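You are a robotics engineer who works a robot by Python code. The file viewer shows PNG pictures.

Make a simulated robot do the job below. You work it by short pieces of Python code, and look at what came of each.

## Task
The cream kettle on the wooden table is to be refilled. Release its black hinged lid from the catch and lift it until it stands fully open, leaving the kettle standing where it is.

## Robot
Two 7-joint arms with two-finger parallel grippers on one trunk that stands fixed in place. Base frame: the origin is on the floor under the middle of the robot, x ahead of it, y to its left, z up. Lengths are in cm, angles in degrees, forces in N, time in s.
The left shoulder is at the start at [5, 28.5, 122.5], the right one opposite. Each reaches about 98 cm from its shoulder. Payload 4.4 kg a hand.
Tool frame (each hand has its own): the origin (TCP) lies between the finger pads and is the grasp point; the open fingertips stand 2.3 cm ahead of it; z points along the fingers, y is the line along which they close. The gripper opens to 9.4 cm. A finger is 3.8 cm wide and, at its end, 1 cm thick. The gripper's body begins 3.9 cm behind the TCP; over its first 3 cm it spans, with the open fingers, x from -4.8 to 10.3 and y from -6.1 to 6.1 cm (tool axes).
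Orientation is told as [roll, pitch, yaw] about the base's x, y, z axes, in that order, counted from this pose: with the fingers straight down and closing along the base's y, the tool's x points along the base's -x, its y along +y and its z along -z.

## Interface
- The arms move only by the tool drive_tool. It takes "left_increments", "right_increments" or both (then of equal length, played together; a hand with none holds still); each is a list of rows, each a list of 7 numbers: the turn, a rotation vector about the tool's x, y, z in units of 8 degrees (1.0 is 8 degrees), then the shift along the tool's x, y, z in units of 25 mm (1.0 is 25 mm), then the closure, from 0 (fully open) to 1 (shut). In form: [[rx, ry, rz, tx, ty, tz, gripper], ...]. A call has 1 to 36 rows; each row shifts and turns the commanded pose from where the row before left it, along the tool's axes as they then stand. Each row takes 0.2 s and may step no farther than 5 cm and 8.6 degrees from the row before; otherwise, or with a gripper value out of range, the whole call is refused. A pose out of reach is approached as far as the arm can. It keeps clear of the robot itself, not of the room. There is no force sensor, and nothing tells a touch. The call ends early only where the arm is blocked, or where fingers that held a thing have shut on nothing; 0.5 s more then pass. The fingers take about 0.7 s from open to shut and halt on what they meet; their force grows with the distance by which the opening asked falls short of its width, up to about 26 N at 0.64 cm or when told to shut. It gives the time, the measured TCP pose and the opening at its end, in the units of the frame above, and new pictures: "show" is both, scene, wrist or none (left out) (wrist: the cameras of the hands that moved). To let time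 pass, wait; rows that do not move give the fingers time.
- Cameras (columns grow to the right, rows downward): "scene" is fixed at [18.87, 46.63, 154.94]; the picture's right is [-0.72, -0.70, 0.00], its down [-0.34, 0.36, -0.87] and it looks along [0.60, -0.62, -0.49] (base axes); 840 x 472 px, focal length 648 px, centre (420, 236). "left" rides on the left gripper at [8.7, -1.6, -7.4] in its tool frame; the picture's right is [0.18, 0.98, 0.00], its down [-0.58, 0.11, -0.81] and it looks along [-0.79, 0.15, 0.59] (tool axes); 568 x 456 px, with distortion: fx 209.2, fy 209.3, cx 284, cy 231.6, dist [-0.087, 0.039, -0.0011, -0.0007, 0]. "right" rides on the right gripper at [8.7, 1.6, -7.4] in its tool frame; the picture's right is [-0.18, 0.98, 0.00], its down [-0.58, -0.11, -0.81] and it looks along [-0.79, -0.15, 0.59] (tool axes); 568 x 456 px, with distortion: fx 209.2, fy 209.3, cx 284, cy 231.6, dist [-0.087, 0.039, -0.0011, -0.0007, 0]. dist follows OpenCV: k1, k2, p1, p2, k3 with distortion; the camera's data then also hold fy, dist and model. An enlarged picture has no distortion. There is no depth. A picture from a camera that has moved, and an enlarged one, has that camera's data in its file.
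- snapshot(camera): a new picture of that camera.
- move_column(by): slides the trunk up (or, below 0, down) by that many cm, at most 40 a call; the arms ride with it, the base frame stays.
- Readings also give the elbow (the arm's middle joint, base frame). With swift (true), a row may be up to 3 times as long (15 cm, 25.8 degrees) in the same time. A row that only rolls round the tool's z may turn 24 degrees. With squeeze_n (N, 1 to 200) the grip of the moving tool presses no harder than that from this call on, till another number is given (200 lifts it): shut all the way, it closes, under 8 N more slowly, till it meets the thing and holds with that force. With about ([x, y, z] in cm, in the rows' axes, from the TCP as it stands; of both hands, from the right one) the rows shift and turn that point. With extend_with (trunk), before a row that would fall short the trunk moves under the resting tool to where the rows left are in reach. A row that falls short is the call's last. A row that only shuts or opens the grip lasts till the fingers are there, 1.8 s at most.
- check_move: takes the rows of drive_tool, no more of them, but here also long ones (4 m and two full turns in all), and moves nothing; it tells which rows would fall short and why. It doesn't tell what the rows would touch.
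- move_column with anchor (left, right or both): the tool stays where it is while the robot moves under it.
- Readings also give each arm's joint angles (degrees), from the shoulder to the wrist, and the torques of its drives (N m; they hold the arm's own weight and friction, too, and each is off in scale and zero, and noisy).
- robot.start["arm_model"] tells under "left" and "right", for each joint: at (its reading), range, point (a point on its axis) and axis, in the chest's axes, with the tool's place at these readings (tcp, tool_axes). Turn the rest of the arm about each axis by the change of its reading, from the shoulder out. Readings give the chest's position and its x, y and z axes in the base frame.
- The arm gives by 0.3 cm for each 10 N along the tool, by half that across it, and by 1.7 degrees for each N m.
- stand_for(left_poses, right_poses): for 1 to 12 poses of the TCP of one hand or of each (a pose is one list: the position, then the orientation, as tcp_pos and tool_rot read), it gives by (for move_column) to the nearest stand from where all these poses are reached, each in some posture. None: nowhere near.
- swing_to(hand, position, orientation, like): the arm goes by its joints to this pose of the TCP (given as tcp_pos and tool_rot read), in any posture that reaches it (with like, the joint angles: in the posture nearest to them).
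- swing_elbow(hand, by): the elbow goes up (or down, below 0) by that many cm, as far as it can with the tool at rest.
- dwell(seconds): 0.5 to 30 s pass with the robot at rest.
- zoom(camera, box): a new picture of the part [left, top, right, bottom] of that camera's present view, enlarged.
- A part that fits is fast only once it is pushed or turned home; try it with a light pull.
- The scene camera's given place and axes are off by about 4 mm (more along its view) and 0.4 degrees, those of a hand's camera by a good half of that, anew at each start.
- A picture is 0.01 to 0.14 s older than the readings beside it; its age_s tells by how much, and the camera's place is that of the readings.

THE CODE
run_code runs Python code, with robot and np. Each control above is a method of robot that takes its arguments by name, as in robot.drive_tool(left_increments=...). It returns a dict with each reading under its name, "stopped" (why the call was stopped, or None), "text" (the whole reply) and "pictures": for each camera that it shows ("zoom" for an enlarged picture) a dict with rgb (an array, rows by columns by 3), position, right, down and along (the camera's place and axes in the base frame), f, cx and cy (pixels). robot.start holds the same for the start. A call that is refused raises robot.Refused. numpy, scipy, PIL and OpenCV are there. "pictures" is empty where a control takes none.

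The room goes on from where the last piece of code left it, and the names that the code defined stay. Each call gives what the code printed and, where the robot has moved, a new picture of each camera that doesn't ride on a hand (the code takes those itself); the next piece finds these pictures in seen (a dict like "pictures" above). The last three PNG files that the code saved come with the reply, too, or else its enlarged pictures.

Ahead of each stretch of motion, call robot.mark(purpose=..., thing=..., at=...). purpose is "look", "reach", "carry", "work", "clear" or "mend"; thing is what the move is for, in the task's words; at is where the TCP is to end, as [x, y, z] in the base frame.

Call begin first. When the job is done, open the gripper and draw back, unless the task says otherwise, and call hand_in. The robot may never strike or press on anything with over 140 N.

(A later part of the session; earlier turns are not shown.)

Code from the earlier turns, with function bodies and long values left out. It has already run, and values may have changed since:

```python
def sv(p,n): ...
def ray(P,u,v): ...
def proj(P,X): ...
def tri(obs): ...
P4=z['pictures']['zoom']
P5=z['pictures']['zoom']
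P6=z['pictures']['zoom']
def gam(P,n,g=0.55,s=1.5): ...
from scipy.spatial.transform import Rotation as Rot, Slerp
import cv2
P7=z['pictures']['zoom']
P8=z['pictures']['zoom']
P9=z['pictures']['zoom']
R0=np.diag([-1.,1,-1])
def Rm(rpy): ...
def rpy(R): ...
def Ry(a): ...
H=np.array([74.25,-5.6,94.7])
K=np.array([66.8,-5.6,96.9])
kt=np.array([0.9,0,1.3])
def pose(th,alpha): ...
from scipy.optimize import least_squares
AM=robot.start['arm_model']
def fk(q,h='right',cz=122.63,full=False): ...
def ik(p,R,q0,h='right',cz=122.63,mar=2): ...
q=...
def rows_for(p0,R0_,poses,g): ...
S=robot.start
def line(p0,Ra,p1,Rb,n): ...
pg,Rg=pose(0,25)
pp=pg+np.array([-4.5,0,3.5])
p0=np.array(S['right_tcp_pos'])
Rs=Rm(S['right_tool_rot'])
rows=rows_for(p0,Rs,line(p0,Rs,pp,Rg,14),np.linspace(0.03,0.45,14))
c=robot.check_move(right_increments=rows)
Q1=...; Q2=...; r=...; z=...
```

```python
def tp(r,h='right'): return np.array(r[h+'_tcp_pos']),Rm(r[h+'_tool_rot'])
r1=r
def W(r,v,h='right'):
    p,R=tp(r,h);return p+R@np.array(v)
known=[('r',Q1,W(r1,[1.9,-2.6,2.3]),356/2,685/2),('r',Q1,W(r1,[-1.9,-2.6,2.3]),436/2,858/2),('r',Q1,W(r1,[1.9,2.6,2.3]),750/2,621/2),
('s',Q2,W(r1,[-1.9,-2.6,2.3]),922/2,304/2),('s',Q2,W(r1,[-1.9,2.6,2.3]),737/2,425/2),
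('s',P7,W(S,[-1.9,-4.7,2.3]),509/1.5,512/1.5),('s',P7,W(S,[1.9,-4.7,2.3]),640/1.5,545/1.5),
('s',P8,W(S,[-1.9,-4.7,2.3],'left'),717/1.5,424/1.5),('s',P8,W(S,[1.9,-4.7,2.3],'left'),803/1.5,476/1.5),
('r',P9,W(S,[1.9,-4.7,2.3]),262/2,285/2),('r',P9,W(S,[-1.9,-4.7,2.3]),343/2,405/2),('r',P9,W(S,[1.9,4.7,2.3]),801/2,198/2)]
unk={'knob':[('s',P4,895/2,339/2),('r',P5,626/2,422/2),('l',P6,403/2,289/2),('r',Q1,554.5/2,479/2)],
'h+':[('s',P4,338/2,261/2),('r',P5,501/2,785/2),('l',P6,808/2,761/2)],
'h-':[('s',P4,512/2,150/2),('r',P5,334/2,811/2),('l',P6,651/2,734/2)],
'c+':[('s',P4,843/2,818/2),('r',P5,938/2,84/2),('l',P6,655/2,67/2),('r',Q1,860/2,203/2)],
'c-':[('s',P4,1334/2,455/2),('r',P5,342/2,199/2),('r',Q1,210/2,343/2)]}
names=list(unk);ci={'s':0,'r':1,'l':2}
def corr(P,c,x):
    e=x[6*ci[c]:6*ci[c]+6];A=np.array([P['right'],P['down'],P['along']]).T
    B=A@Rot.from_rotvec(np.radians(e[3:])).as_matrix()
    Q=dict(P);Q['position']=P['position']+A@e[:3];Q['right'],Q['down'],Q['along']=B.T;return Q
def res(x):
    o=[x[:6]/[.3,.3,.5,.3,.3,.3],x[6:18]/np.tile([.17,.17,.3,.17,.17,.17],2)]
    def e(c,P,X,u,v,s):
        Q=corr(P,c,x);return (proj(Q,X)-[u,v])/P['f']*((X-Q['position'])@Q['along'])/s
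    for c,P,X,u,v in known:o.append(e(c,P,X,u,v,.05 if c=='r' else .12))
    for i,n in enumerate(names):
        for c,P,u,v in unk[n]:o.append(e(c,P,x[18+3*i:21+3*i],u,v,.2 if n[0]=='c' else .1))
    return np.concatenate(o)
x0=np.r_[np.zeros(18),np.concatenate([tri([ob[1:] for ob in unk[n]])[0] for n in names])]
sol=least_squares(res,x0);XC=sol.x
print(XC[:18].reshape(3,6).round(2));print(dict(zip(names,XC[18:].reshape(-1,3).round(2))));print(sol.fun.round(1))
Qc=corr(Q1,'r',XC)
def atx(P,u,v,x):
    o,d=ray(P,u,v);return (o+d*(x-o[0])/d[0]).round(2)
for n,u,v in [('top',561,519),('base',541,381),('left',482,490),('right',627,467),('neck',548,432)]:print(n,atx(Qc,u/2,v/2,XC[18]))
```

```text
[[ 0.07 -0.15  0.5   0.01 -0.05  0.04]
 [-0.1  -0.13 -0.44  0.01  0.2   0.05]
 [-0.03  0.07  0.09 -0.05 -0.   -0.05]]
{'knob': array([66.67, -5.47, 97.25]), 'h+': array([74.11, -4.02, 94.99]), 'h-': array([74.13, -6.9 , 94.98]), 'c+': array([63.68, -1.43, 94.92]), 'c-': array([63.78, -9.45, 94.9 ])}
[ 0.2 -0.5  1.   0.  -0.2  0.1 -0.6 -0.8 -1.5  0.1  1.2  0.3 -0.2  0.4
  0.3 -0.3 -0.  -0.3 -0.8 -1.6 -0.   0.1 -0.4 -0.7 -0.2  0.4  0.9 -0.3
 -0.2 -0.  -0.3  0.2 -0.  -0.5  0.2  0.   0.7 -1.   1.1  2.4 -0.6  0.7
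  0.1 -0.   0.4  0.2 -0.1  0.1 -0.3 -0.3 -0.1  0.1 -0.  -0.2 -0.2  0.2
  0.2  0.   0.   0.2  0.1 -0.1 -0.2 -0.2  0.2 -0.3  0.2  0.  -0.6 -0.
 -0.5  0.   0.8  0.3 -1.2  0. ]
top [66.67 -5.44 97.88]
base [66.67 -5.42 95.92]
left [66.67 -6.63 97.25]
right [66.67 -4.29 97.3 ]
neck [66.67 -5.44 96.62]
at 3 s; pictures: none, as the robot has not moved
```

```python
H=np.array([74.12,-5.46,95.0]); K=np.array([66.67,-5.46,97.28]); kt=np.array([1.05,0,1.3])
print(z['text'],Q1['position'],r1['pictures']['right']['position'])
pg,Rg=pose(0,25)
p0,Rs=tp(r1)
p0=p0+(Q1['position']-r1['pictures']['right']['position'])
ps=[]
for i,(p,R) in enumerate(line(p0,Rs,pg,Rg,7)):
    s=(p[0]-p0[0])/(pg[0]-p0[0]);ps.append((p+np.array([0,0,0.5*np.sin(np.pi*s)]),R))
robot.mark(purpose='reach',thing='kettle lid knob',at=pg.tolist())
r2=robot.drive_tool(right_increments=rows_for(p0,Rs,ps,0.45),show='wrist');print(r2['text'],pg)
z=robot.zoom(camera='right',box=[170,90,400,290]); Q3=z['pictures']['zoom']; gam(Q3,'q1.png',s=2)
z=robot.zoom(camera='scene',box=[350,290,510,410]); Q4=z['pictures']['zoom']; gam(Q4,'q2.png',s=2)
z=robot.zoom(camera='left',box=[0,0,190,140]); Q5=z['pictures']['zoom']; gam(Q5,'q3.png',s=2)
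print(Q3['position'],r2['pictures']['right']['position'],2*proj(corr(Q3,'r',XC),K))
```

```text
3.37 times; it has an f, cx and cy of its own [51.1  -4.   96.88] [51.1  -4.   96.88]
time_s: 5.0
left_tcp_pos: [63.27, 24.64, 126.78]
left_tool_rot: [0.0, 0.0, 0.0]
left_finger_gap: 9.39
left_joint angles: [99.1, 38.1, -74.9, 87.8, 96.8, -110.8, 52.0]
left_joint torques: [20.51, -1.18, 14.71, -0.09, 0.03, -0.29, 0.29]
left_elbow: [38.64, 52.85, 128.49]
right_tcp_pos: [66.05, -5.33, 98.74]
right_tool_rot: [0.0, -64.8, 0.0]
right_finger_gap: 5.2
right_joint angles: [78.4, 24.0, -100.1, 102.5, 9.6, -76.9, 97.1]
right_joint torques: [27.05, 0.0, 12.45, 2.56, -0.83, -0.04, -0.21]
right_elbow: [43.02, -44.02, 114.28]
right joints allow a turn about the tool's z of: [140.0, -310.0]
trunk travel left (down, up): [-30.5, 25.9]
chest position: [-0.03, 0.03, 122.63]
chest axes: [[1.0, 0.0, 0.0], [0.0, 1.0, 0.0], [0.0, 0.0, 1.0]] [65.93554905 -5.46       98.78102692]
[55.62 -3.8  94.  ] [55.62 -3.8  94.  ] [548.8810801  478.46514942]
at 5 s; pictures: scene, q1.png, q2.png, q3.png
```

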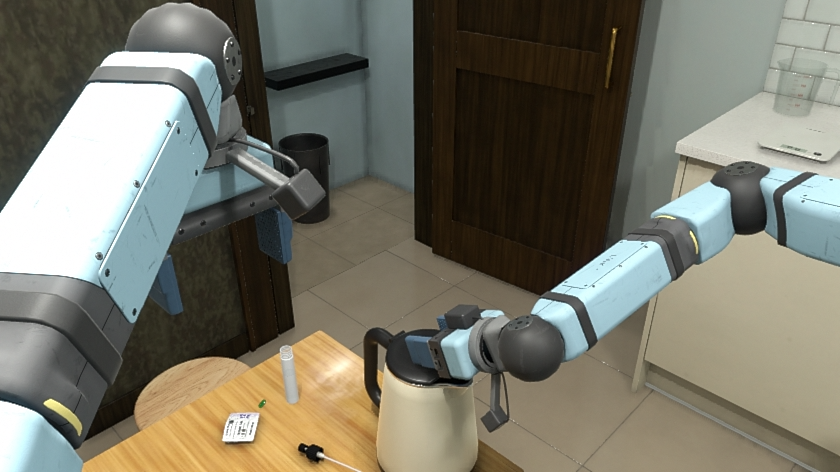

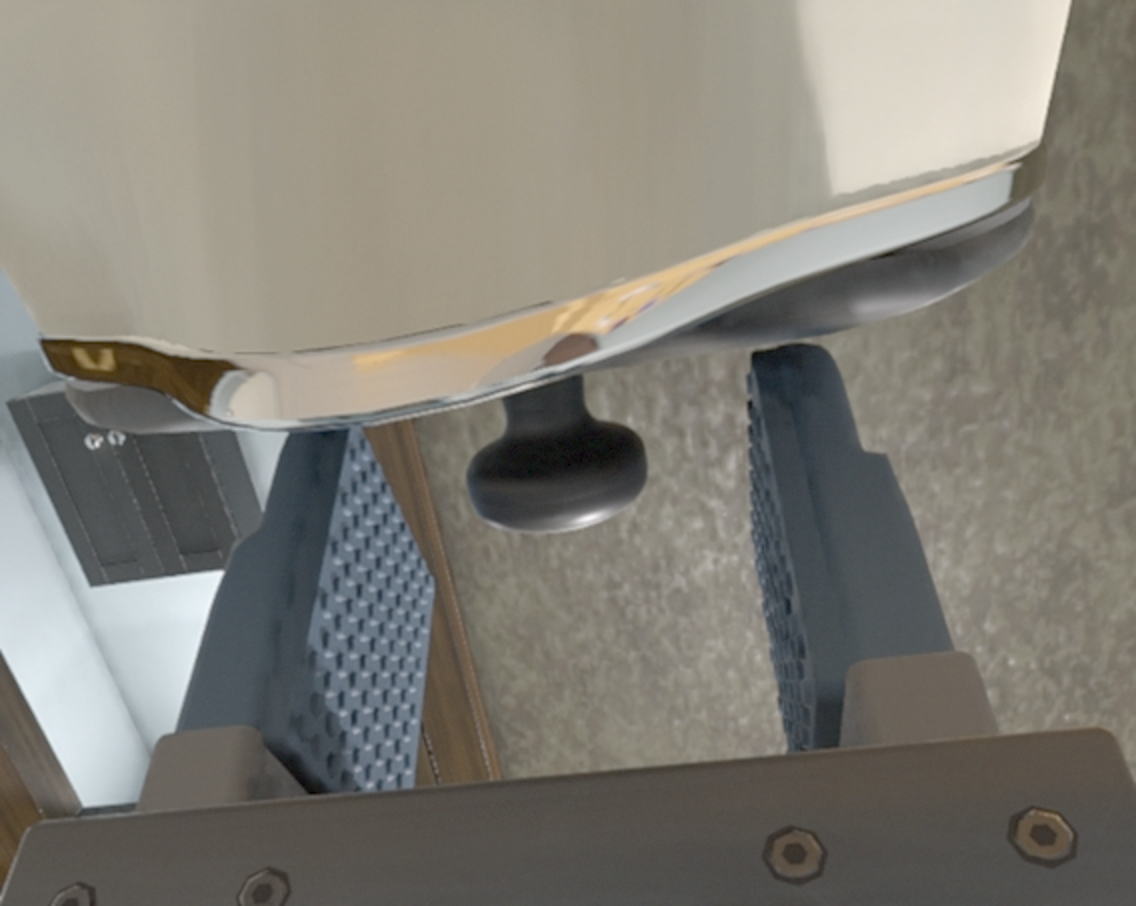

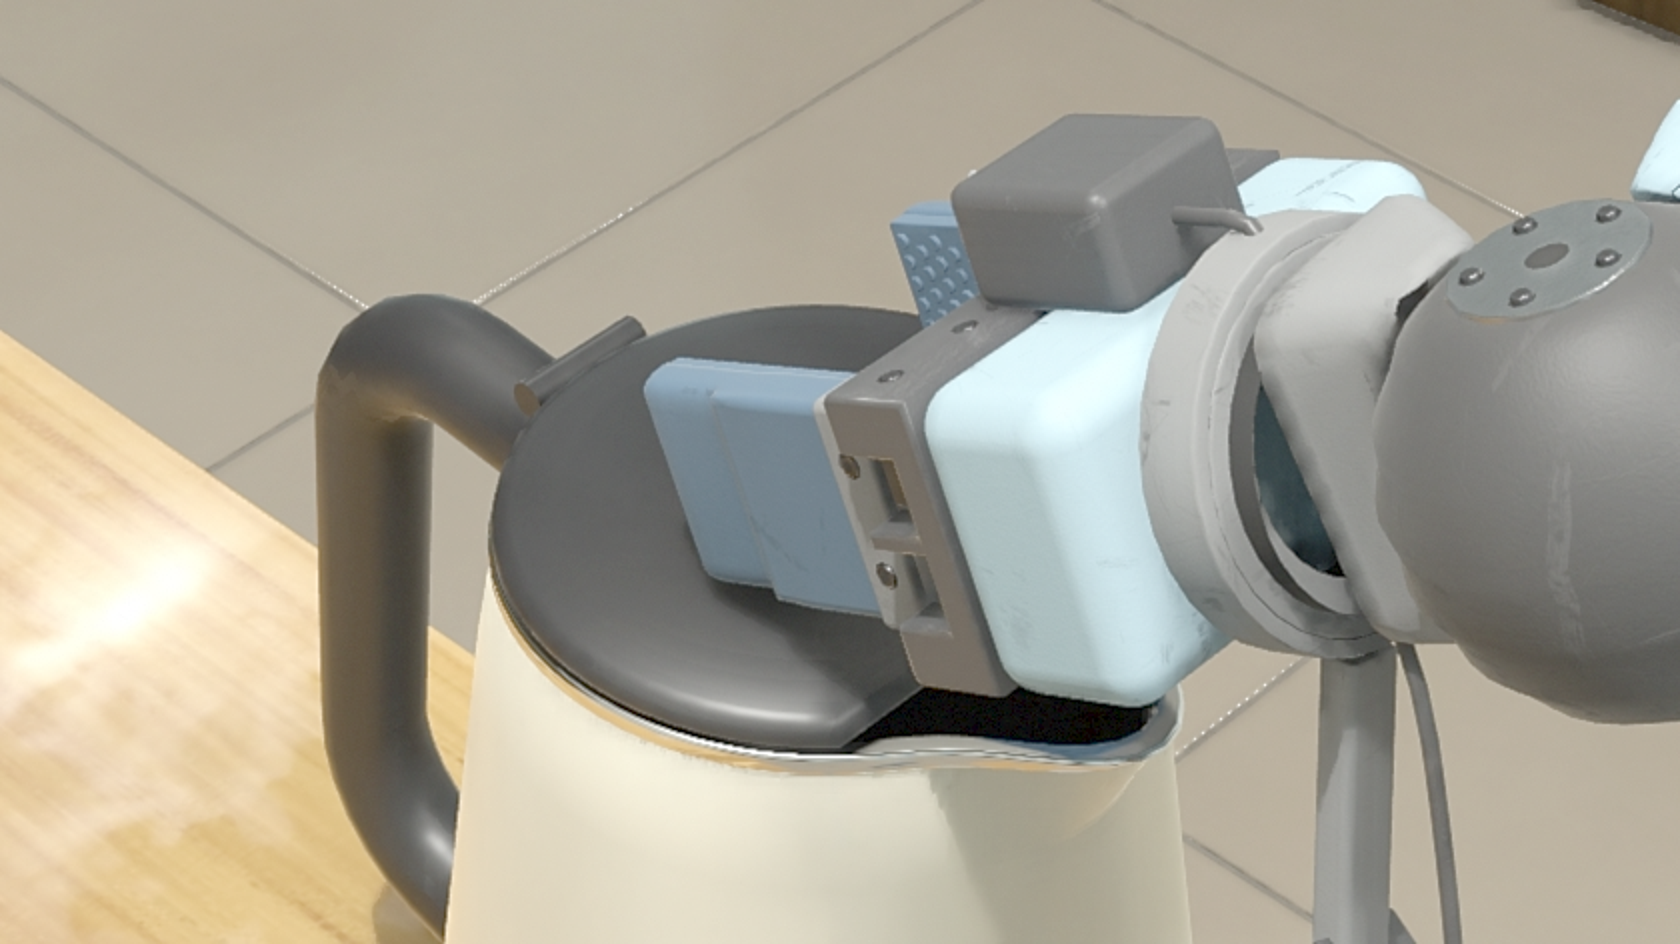

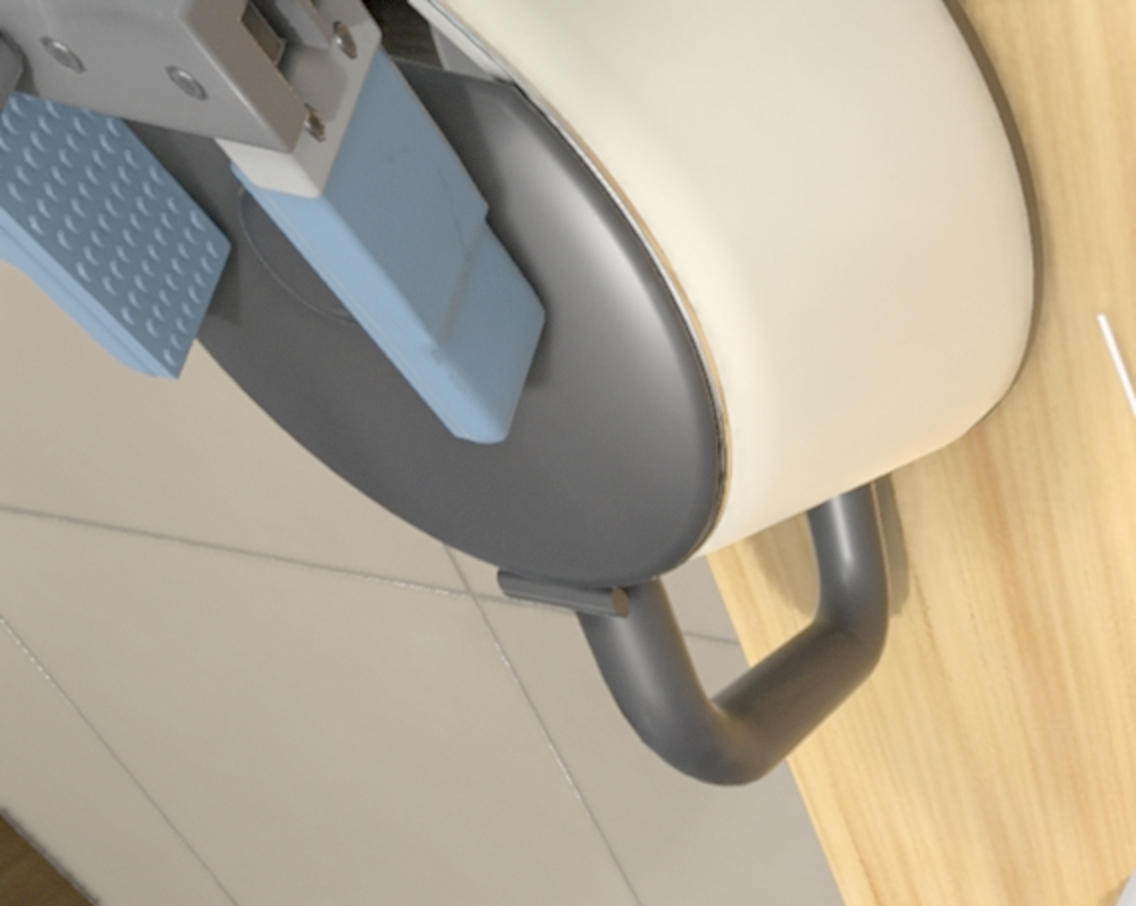

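```python
p,R=tp(r2);p=(p+pg)/2; p[1]=K[1]
kt=Rg.T@(K-p);print(kt)
def look(r=None):
    global A1,A2,A3
    A1=robot.zoom(camera='right',box=[130,30,440,290])['pictures']['zoom']; gam(A1,'q1.png',s=1.5)
    A2=robot.zoom(camera='scene',box=[270,250,570,472])['pictures']['zoom']; gam(A2,'q2.png',s=2)
    A3=robot.zoom(camera='left',box=[0,0,190,140])['pictures']['zoom']; gam(A3,'q3.png',s=2)
    hp=np.array([[74.11,-4.02,94.99],[74.13,-6.9,94.98]])
    print('hinge expected: scene',(2*proj(corr(A2,'s',XC),hp)).round(0).tolist(),'left',(2*proj(corr(A3,'l',XC),hp)).round(0).tolist())
def pr(r): print({k:r[k] for k in r if k.startswith('right') or k in('stopped','chest position')})
B2=robot.zoom(camera='scene',box=[270,250,570,472])['pictures']['zoom']
robot.mark(purpose='reach',thing='kettle lid knob',at=p.tolist())
r3=robot.drive_tool(right_increments=[[0,0,0,0,0,0,1]],squeeze_n=16);pr(r3)
if 1.8<r3['right_finger_gap']<2.6:
    ps=[pose(t,25+t) for t in [1.5,3.5,6,9,12]]
    robot.mark(purpose='work',thing='kettle lid',at=ps[-1][0].tolist())
    r4=robot.drive_tool(right_increments=rows_for(*pose(0,25),ps,1));pr(r4);print(ps[-1][0])
look()
```

```text
[1.05559302 0.         1.23946675]
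{'stopped': None, 'right_tcp_pos': [66.04, -5.31, 98.74], 'right_tool_rot': [0.0, -64.8, 0.0], 'right_finger_gap': 2.3, 'right_joint angles': [78.4, 24.0, -100.1, 102.5, 9.6, -76.8, 97.1], 'right_joint torques': [26.47, -0.85, 12.37, 2.06, -0.91, -0.19, -0.2], 'right_elbow': [43.02, -44.02, 114.28], "right joints allow a turn about the tool's z of": [140.0, -310.0], 'chest position': [-0.03, 0.03, 122.63]}
{'stopped': None, 'right_tcp_pos': [67.03, -5.49, 100.25], 'right_tool_rot': [0.0, -52.9, 0.2], 'right_finger_gap': 2.3, 'right_joint angles': [81.1, 23.9, -96.5, 100.4, 26.4, -75.1, 89.2], 'right_joint torques': [27.63, -0.27, 12.93, 2.06, -0.82, 0.32, -0.2], 'right_elbow': [43.64, -43.86, 116.1], "right joints allow a turn about the tool's z of": [150.0, -300.0], 'chest position': [-0.03, 0.03, 122.59]}
[ 66.95222861  -5.46       100.36808241]
hinge expected: scene [[713.0, 386.0], [772.0, 348.0]] left [[621.0, 603.0], [504.0, 582.0]]
at 8 s; pictures: scene, q1.png, q2.png, q3.png
```

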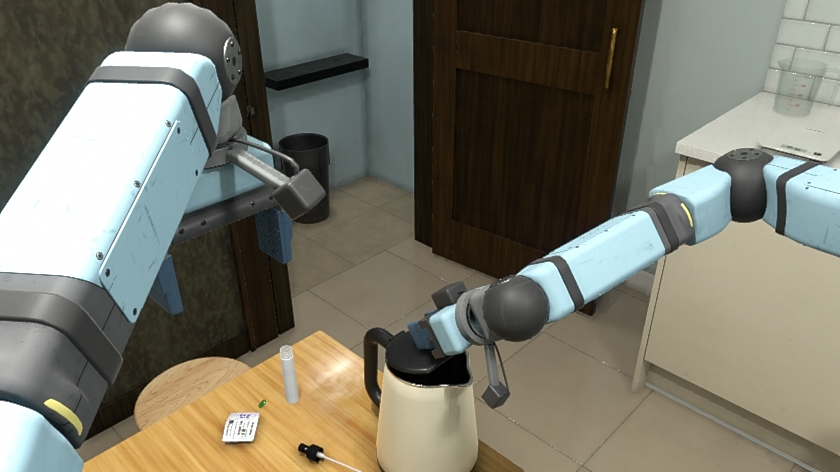

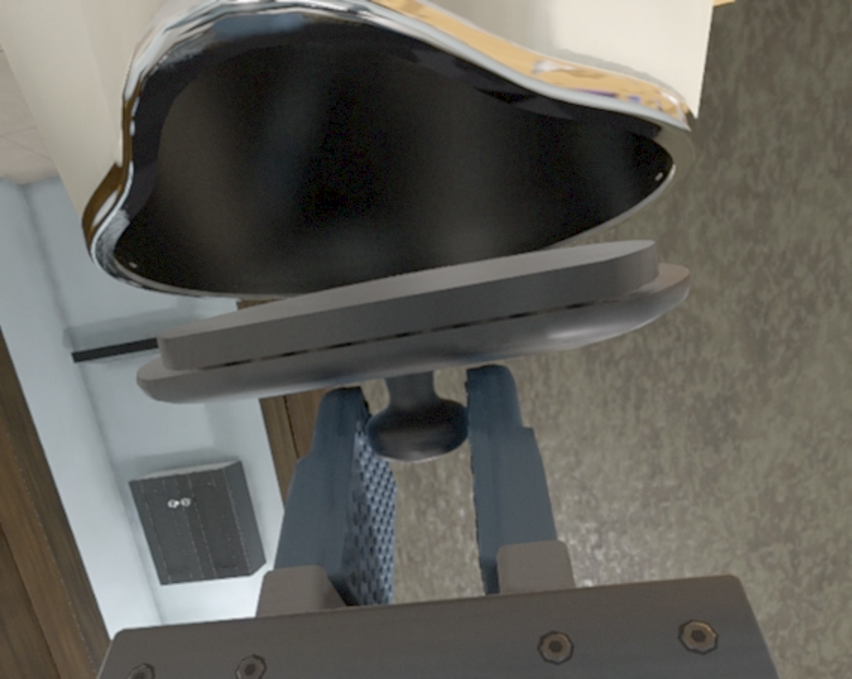

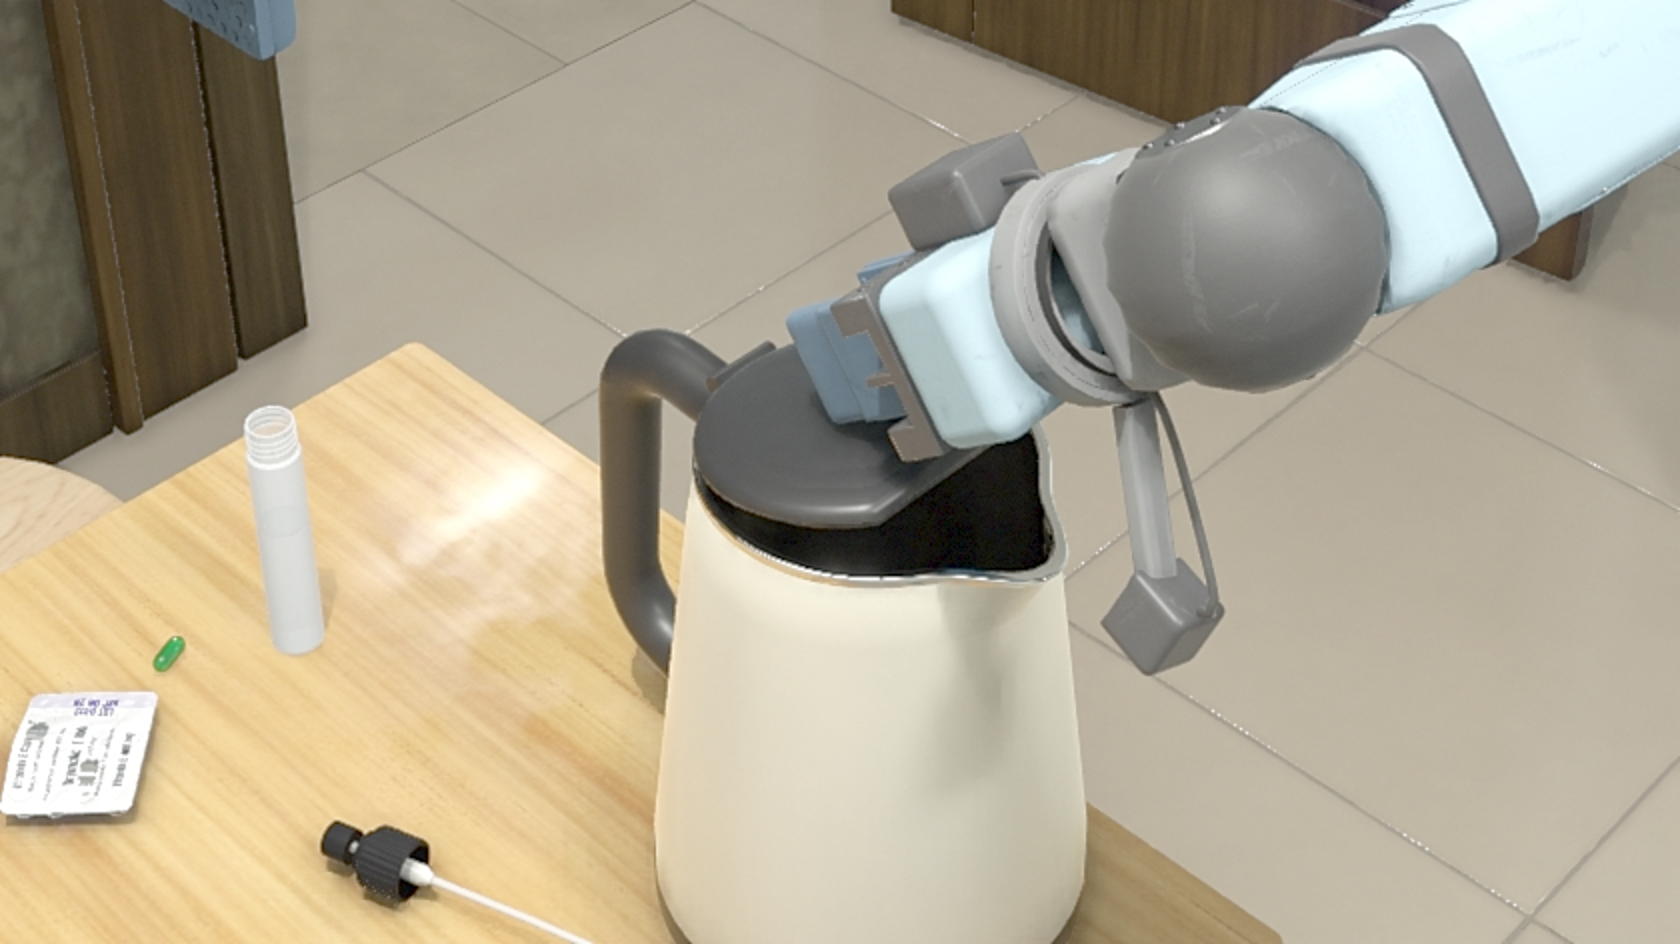

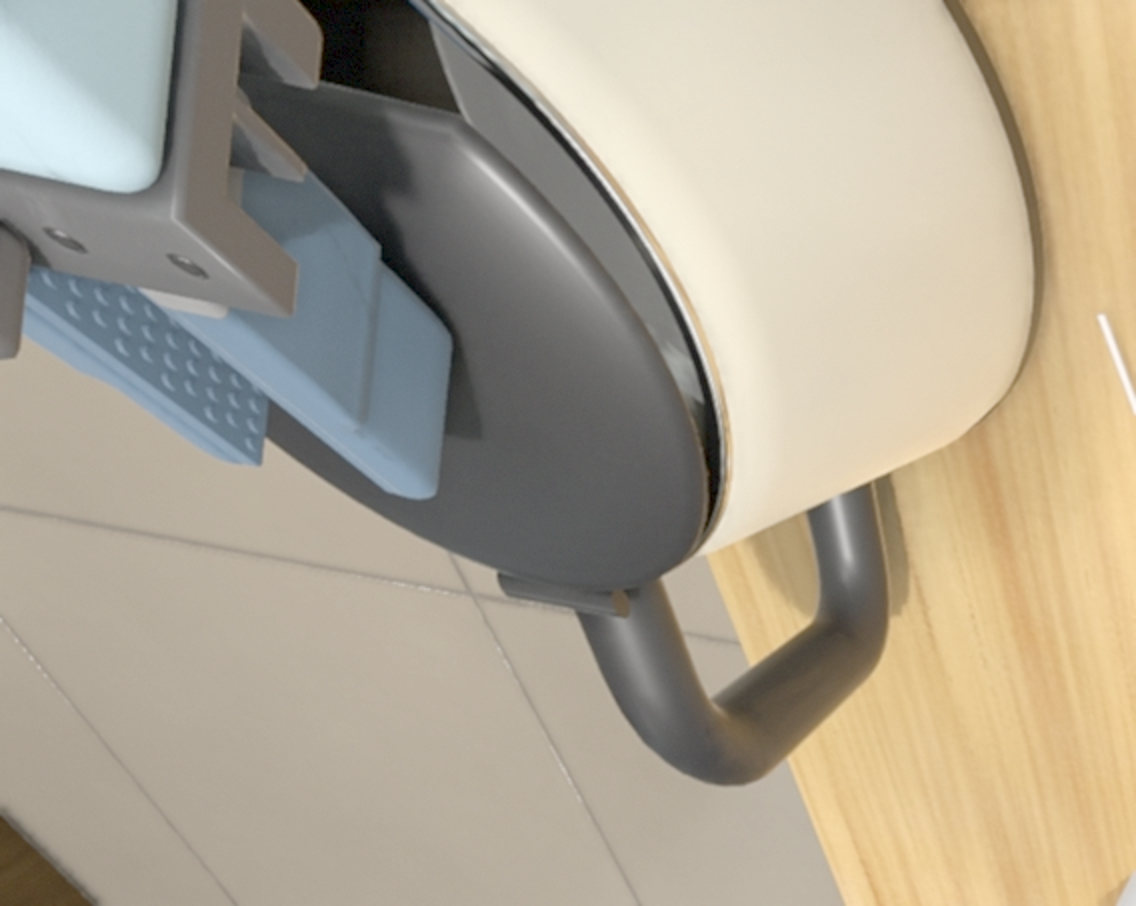

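```python
ths=[14,17.5,22,26.5,31,35.5,40,44.5,49,53.5,58,62.5,66.5,70,72]
ps=[pose(t,25+t) for t in ths]
rows=rows_for(*pose(12,37),ps,1)
c=robot.check_move(right_increments=rows);print(c['text'])
if 'every row' in c['text']:
    robot.mark(purpose='work',thing='kettle lid',at=ps[-1][0].tolist())
    r5=robot.drive_tool(right_increments=rows,squeeze_n=8);pr(r5);print(ps[-1][0])
    look()
```

```text
every row is in reach
{'stopped': None, 'right_tcp_pos': [75.17, -5.53, 103.93], 'right_tool_rot': [0.3, 6.7, 0.4], 'right_finger_gap': 2.35, 'right_joint angles': [85.0, 7.1, -83.1, 51.1, 87.0, -96.4, 43.5], 'right_joint torques': [34.13, 0.11, 9.23, 1.74, -0.12, -0.02, -0.14], 'right_elbow': [46.97, -31.65, 119.06], "right joints allow a turn about the tool's z of": [130.0, -210.0], 'chest position': [-0.06, 0.1, 122.49]}
[ 75.18501004  -5.46       103.89151331]
hinge expected: scene [[713.0, 386.0], [772.0, 348.0]] left [[621.0, 603.0], [505.0, 582.0]]
at 11 s; pictures: scene, q1.png, q2.png, q3.png
```

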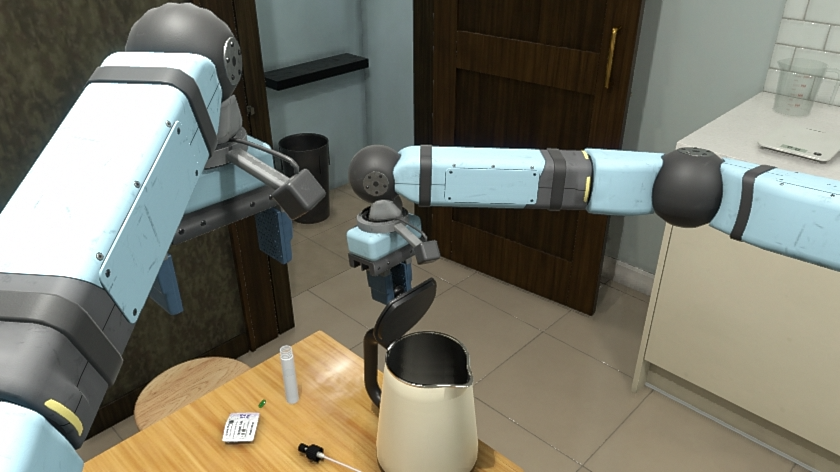

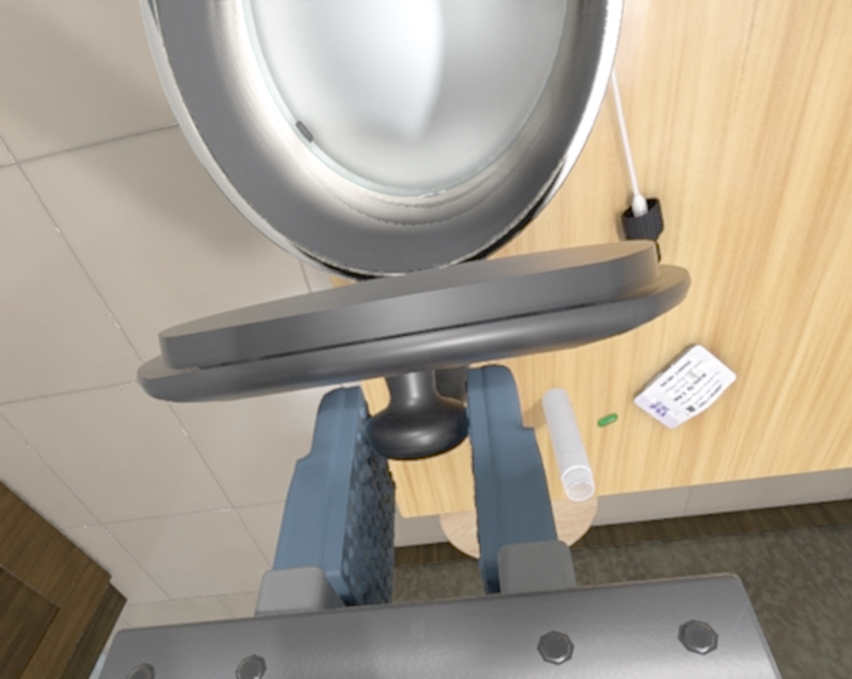

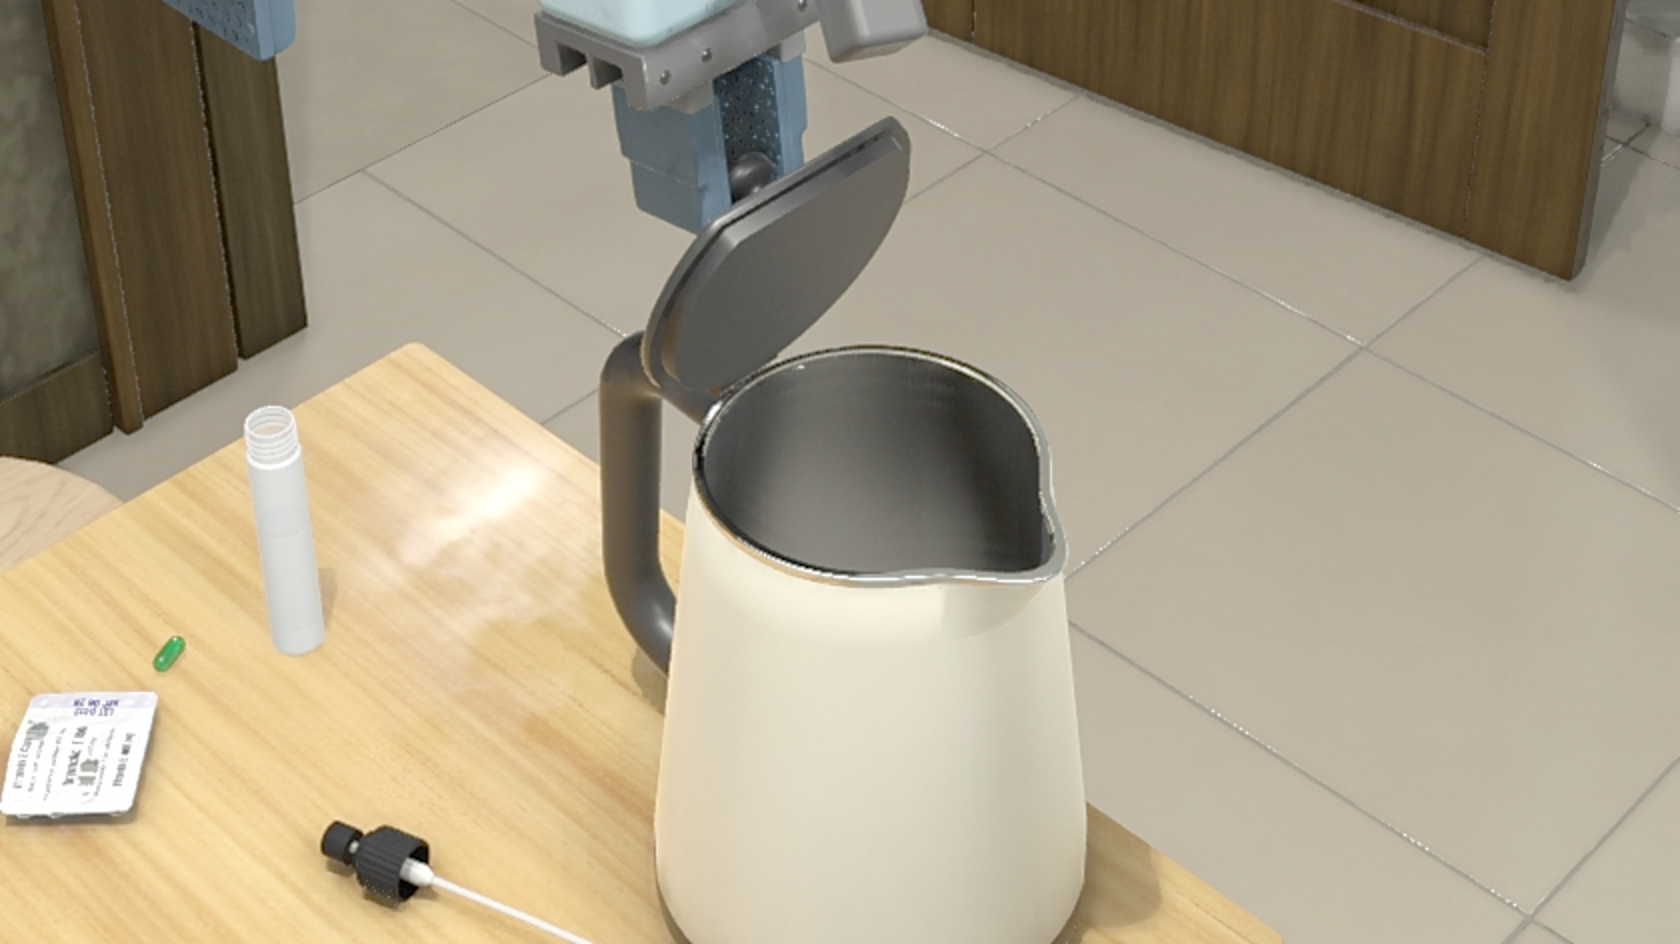

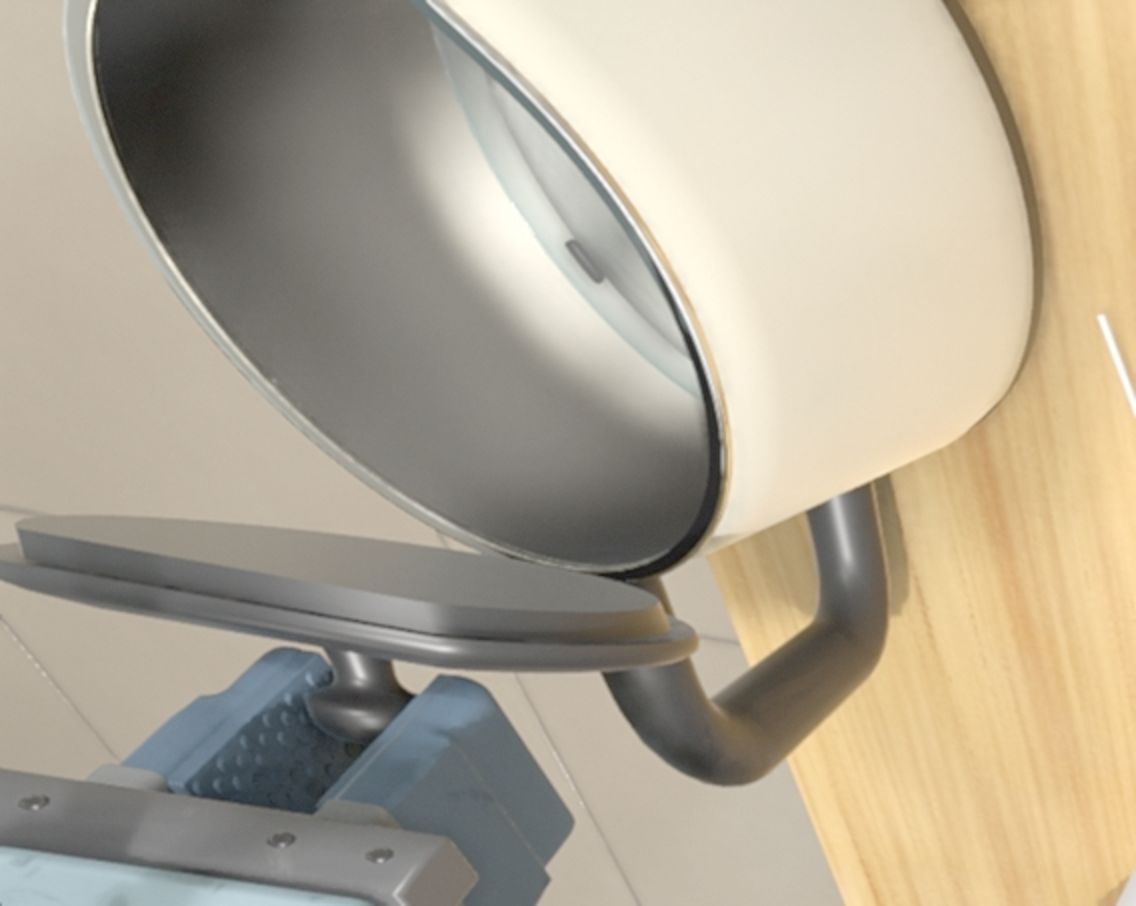

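```python
def shift(A,B):
    a=cv2.cvtColor(A['rgb'],cv2.COLOR_RGB2GRAY);b=cv2.cvtColor(B['rgb'],cv2.COLOR_RGB2GRAY)
    t=a[245:310,380:545];m=cv2.matchTemplate(b[205:350,340:585],t,cv2.TM_CCOEFF_NORMED)
    _,v,_,l=cv2.minMaxLoc(m);return np.array(l)-40,round(v,2)
REF=A2
ps=[pose(74.5,99),pose(78.5,101),pose(83,102),pose(86,102)]
rows=rows_for(*pose(72,97),ps,1)
c=robot.check_move(right_increments=rows);print(c['text'])
if 'every row' in c['text']:
    robot.mark(purpose='work',thing='kettle lid',at=ps[-1][0].tolist())
    r6=robot.drive_tool(right_increments=rows,squeeze_n=5);pr(r6);print(ps[-1][0])
    look();print(shift(REF,A2))
```

```text
every row is in reach
{'stopped': None, 'right_tcp_pos': [76.96, -5.45, 103.56], 'right_tool_rot': [-0.3, 11.8, 0.2], 'right_finger_gap': 2.35, 'right_joint angles': [85.4, 1.0, -82.8, 37.3, 88.5, -100.4, 36.4], 'right_joint torques': [33.99, 0.02, 7.37, 1.06, -0.32, 0.27, -0.17], 'right_elbow': [46.86, -27.33, 119.3], "right joints allow a turn about the tool's z of": [130.0, -200.0], 'chest position': [-0.11, 0.12, 122.5]}
[ 77.16498572  -5.46       103.58380823]
hinge expected: scene [[713.0, 386.0], [772.0, 348.0]] left [[615.0, 601.0], [498.0, 579.0]]
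(array([-3, -3]), 0.99)
at 13 s; pictures: scene, q1.png, q2.png, q3.png
```

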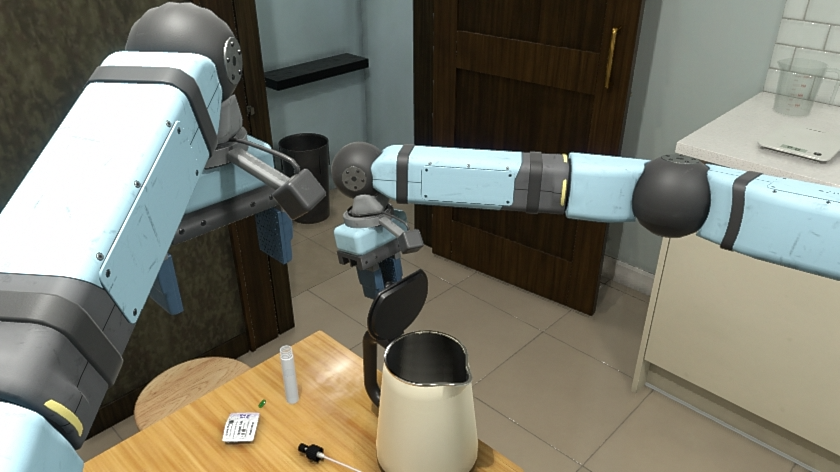

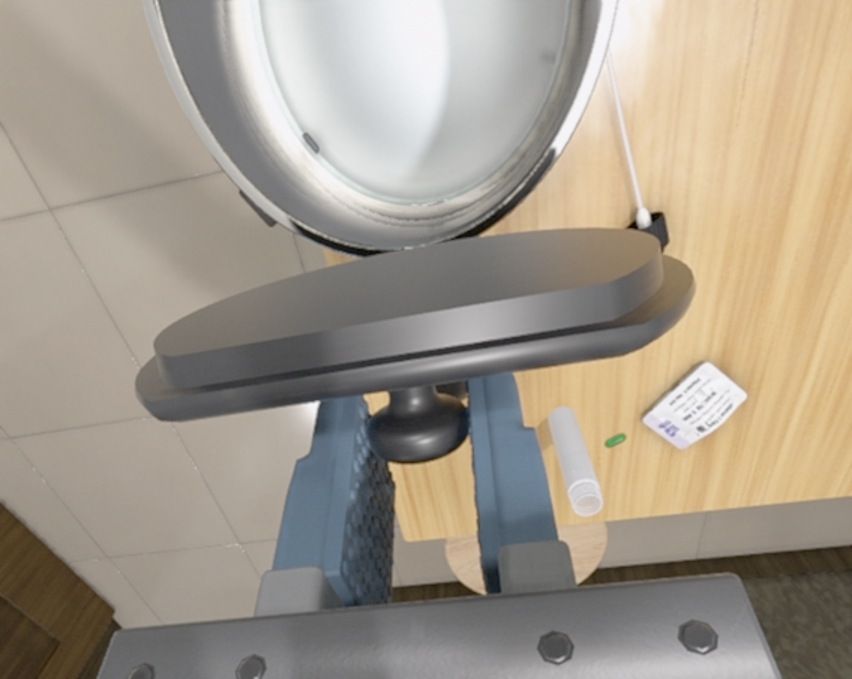

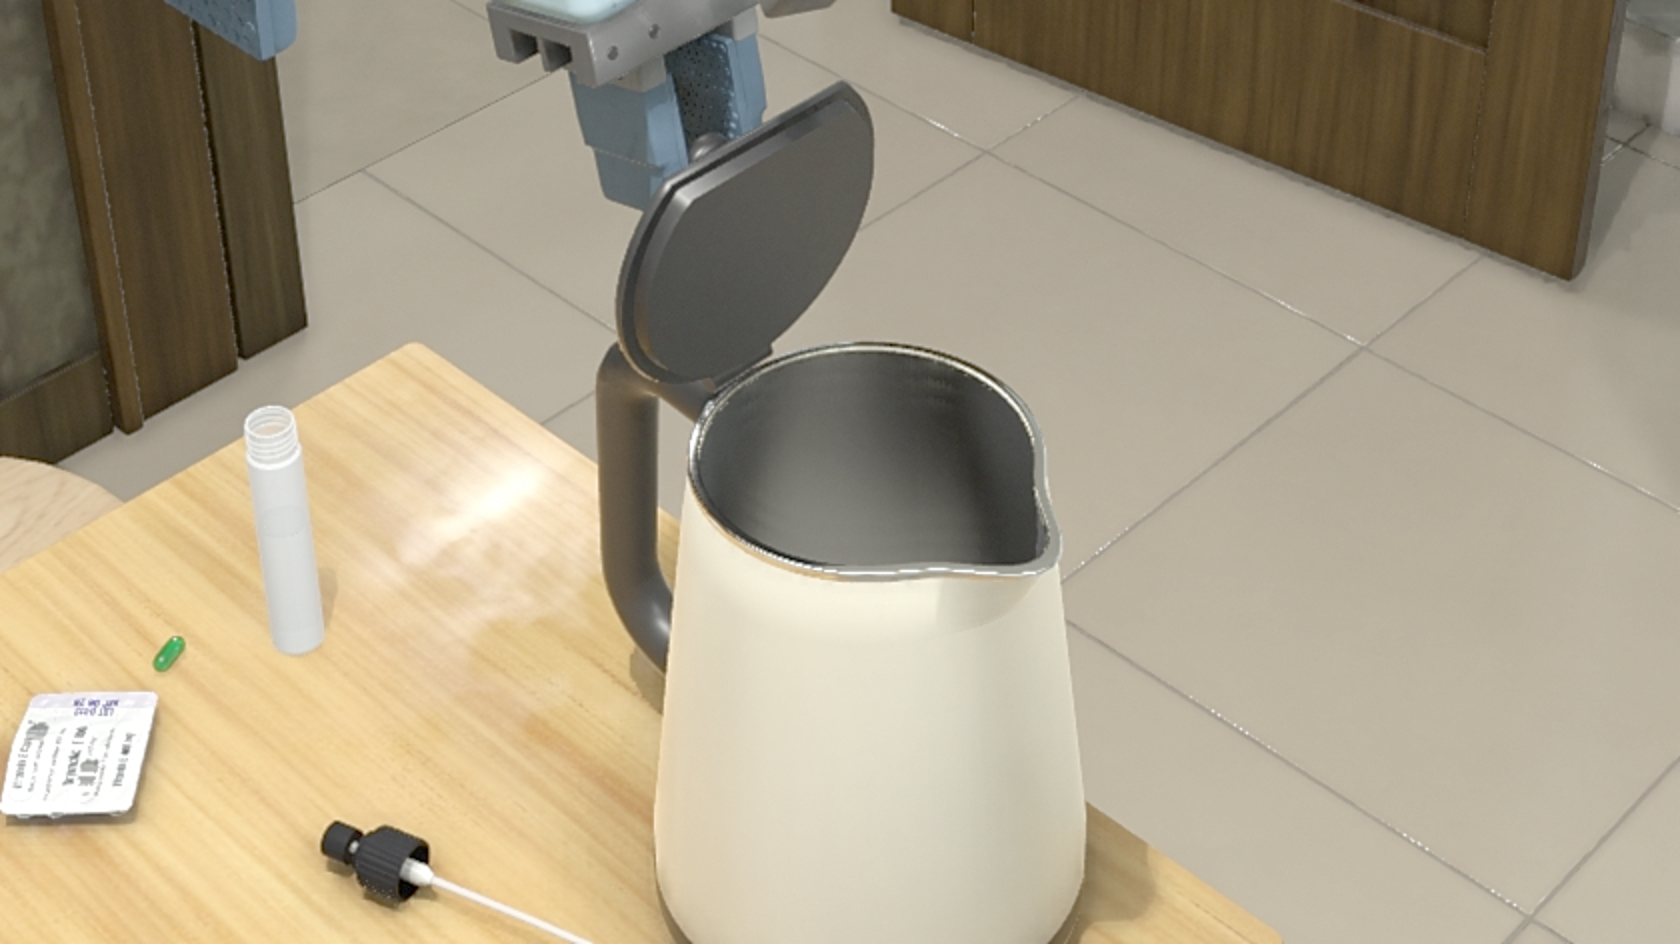

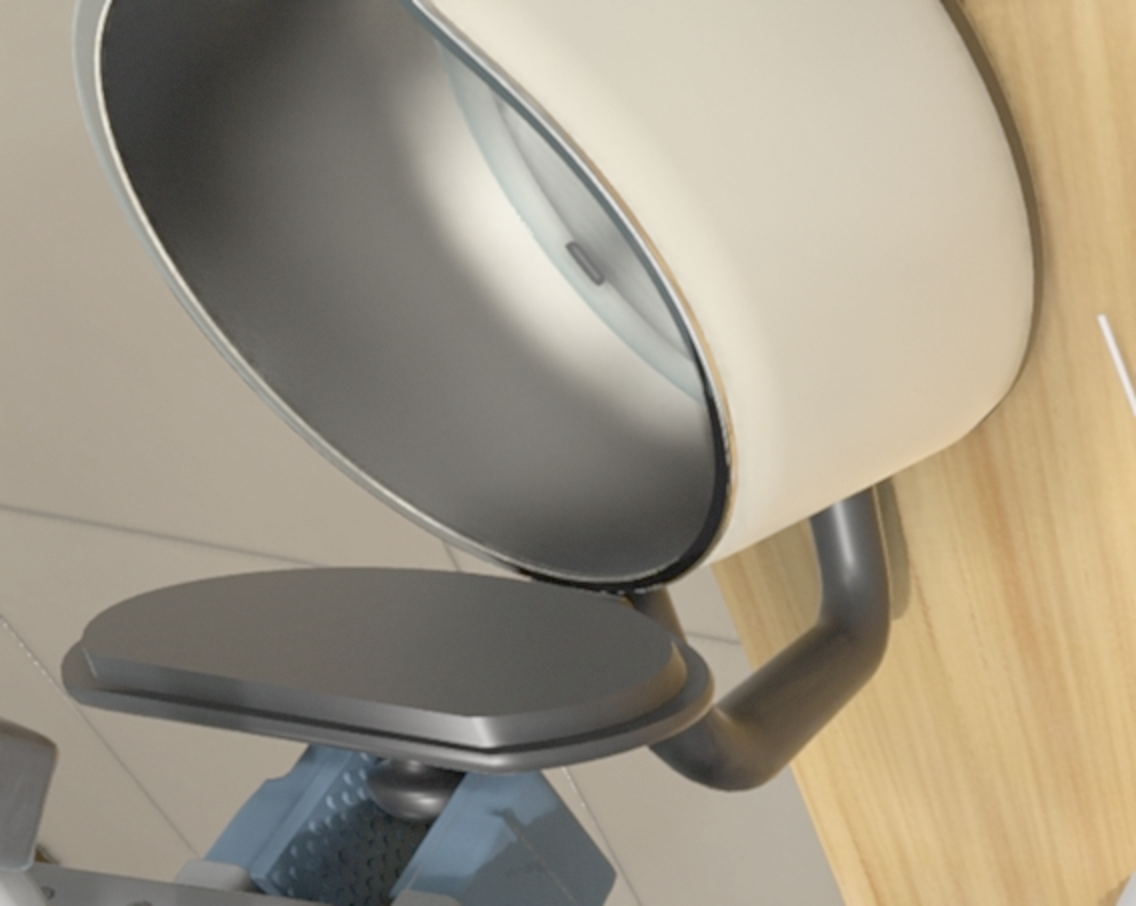

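```python
def aty(P,u,v,y):
    o,d=ray(P,u,v);return (o+d*(y-o[1])/d[1])
def ang(X): return np.degrees(np.arctan2(X[2]-H[2],H[0]-X[0]))
X,e=tri([(corr(A3,'l',XC),497/2,760/2),(corr(A2,'s',XC),670/2,187/2),(corr(A1,'r',XC),618/1.5,333/1.5)]);print(X,e,ang(X-[.2,0,0]),np.linalg.norm((X-H)[[0,2]]))
C1,C2,C3=A1,A2,A3
ps=[pose(86.5,102),pose(88,102.5),pose(90,103)]
rows=rows_for(*pose(86,102),ps,1)
c=robot.check_move(right_increments=rows);print(c['text'])
if 'every row' in c['text']:
    robot.mark(purpose='work',thing='kettle lid',at=ps[-1][0].tolist())
    r7=robot.drive_tool(right_increments=rows,squeeze_n=2);pr(r7);print(ps[-1][0])
    look();print(shift(REF,A2))
```

```text
[ 73.31  -1.63 104.74] [np.float64(0.09), np.float64(0.09), np.float64(0.03)] 84.07981039246246 9.773622665112455
every row is in reach
{'stopped': None, 'right_tcp_pos': [77.62, -5.36, 103.41], 'right_tool_rot': [0.1, 13.3, 0.4], 'right_finger_gap': 2.35, 'right_joint angles': [85.5, -1.3, -82.7, 32.2, 88.7, -101.3, 33.5], 'right_joint torques': [33.54, 0.79, 6.43, 1.29, -0.28, 0.43, -0.14], 'right_elbow': [46.98, -25.95, 119.48], "right joints allow a turn about the tool's z of": [130.0, -200.0], 'chest position': [-0.08, 0.1, 122.48]}
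[ 77.70735759  -5.46       103.42024253]
hinge expected: scene [[713.0, 386.0], [772.0, 348.0]] left [[614.0, 601.0], [496.0, 579.0]]
(array([-8, -7]), 0.97)
at 13 s; pictures: scene, q1.png, q2.png, q3.png
```

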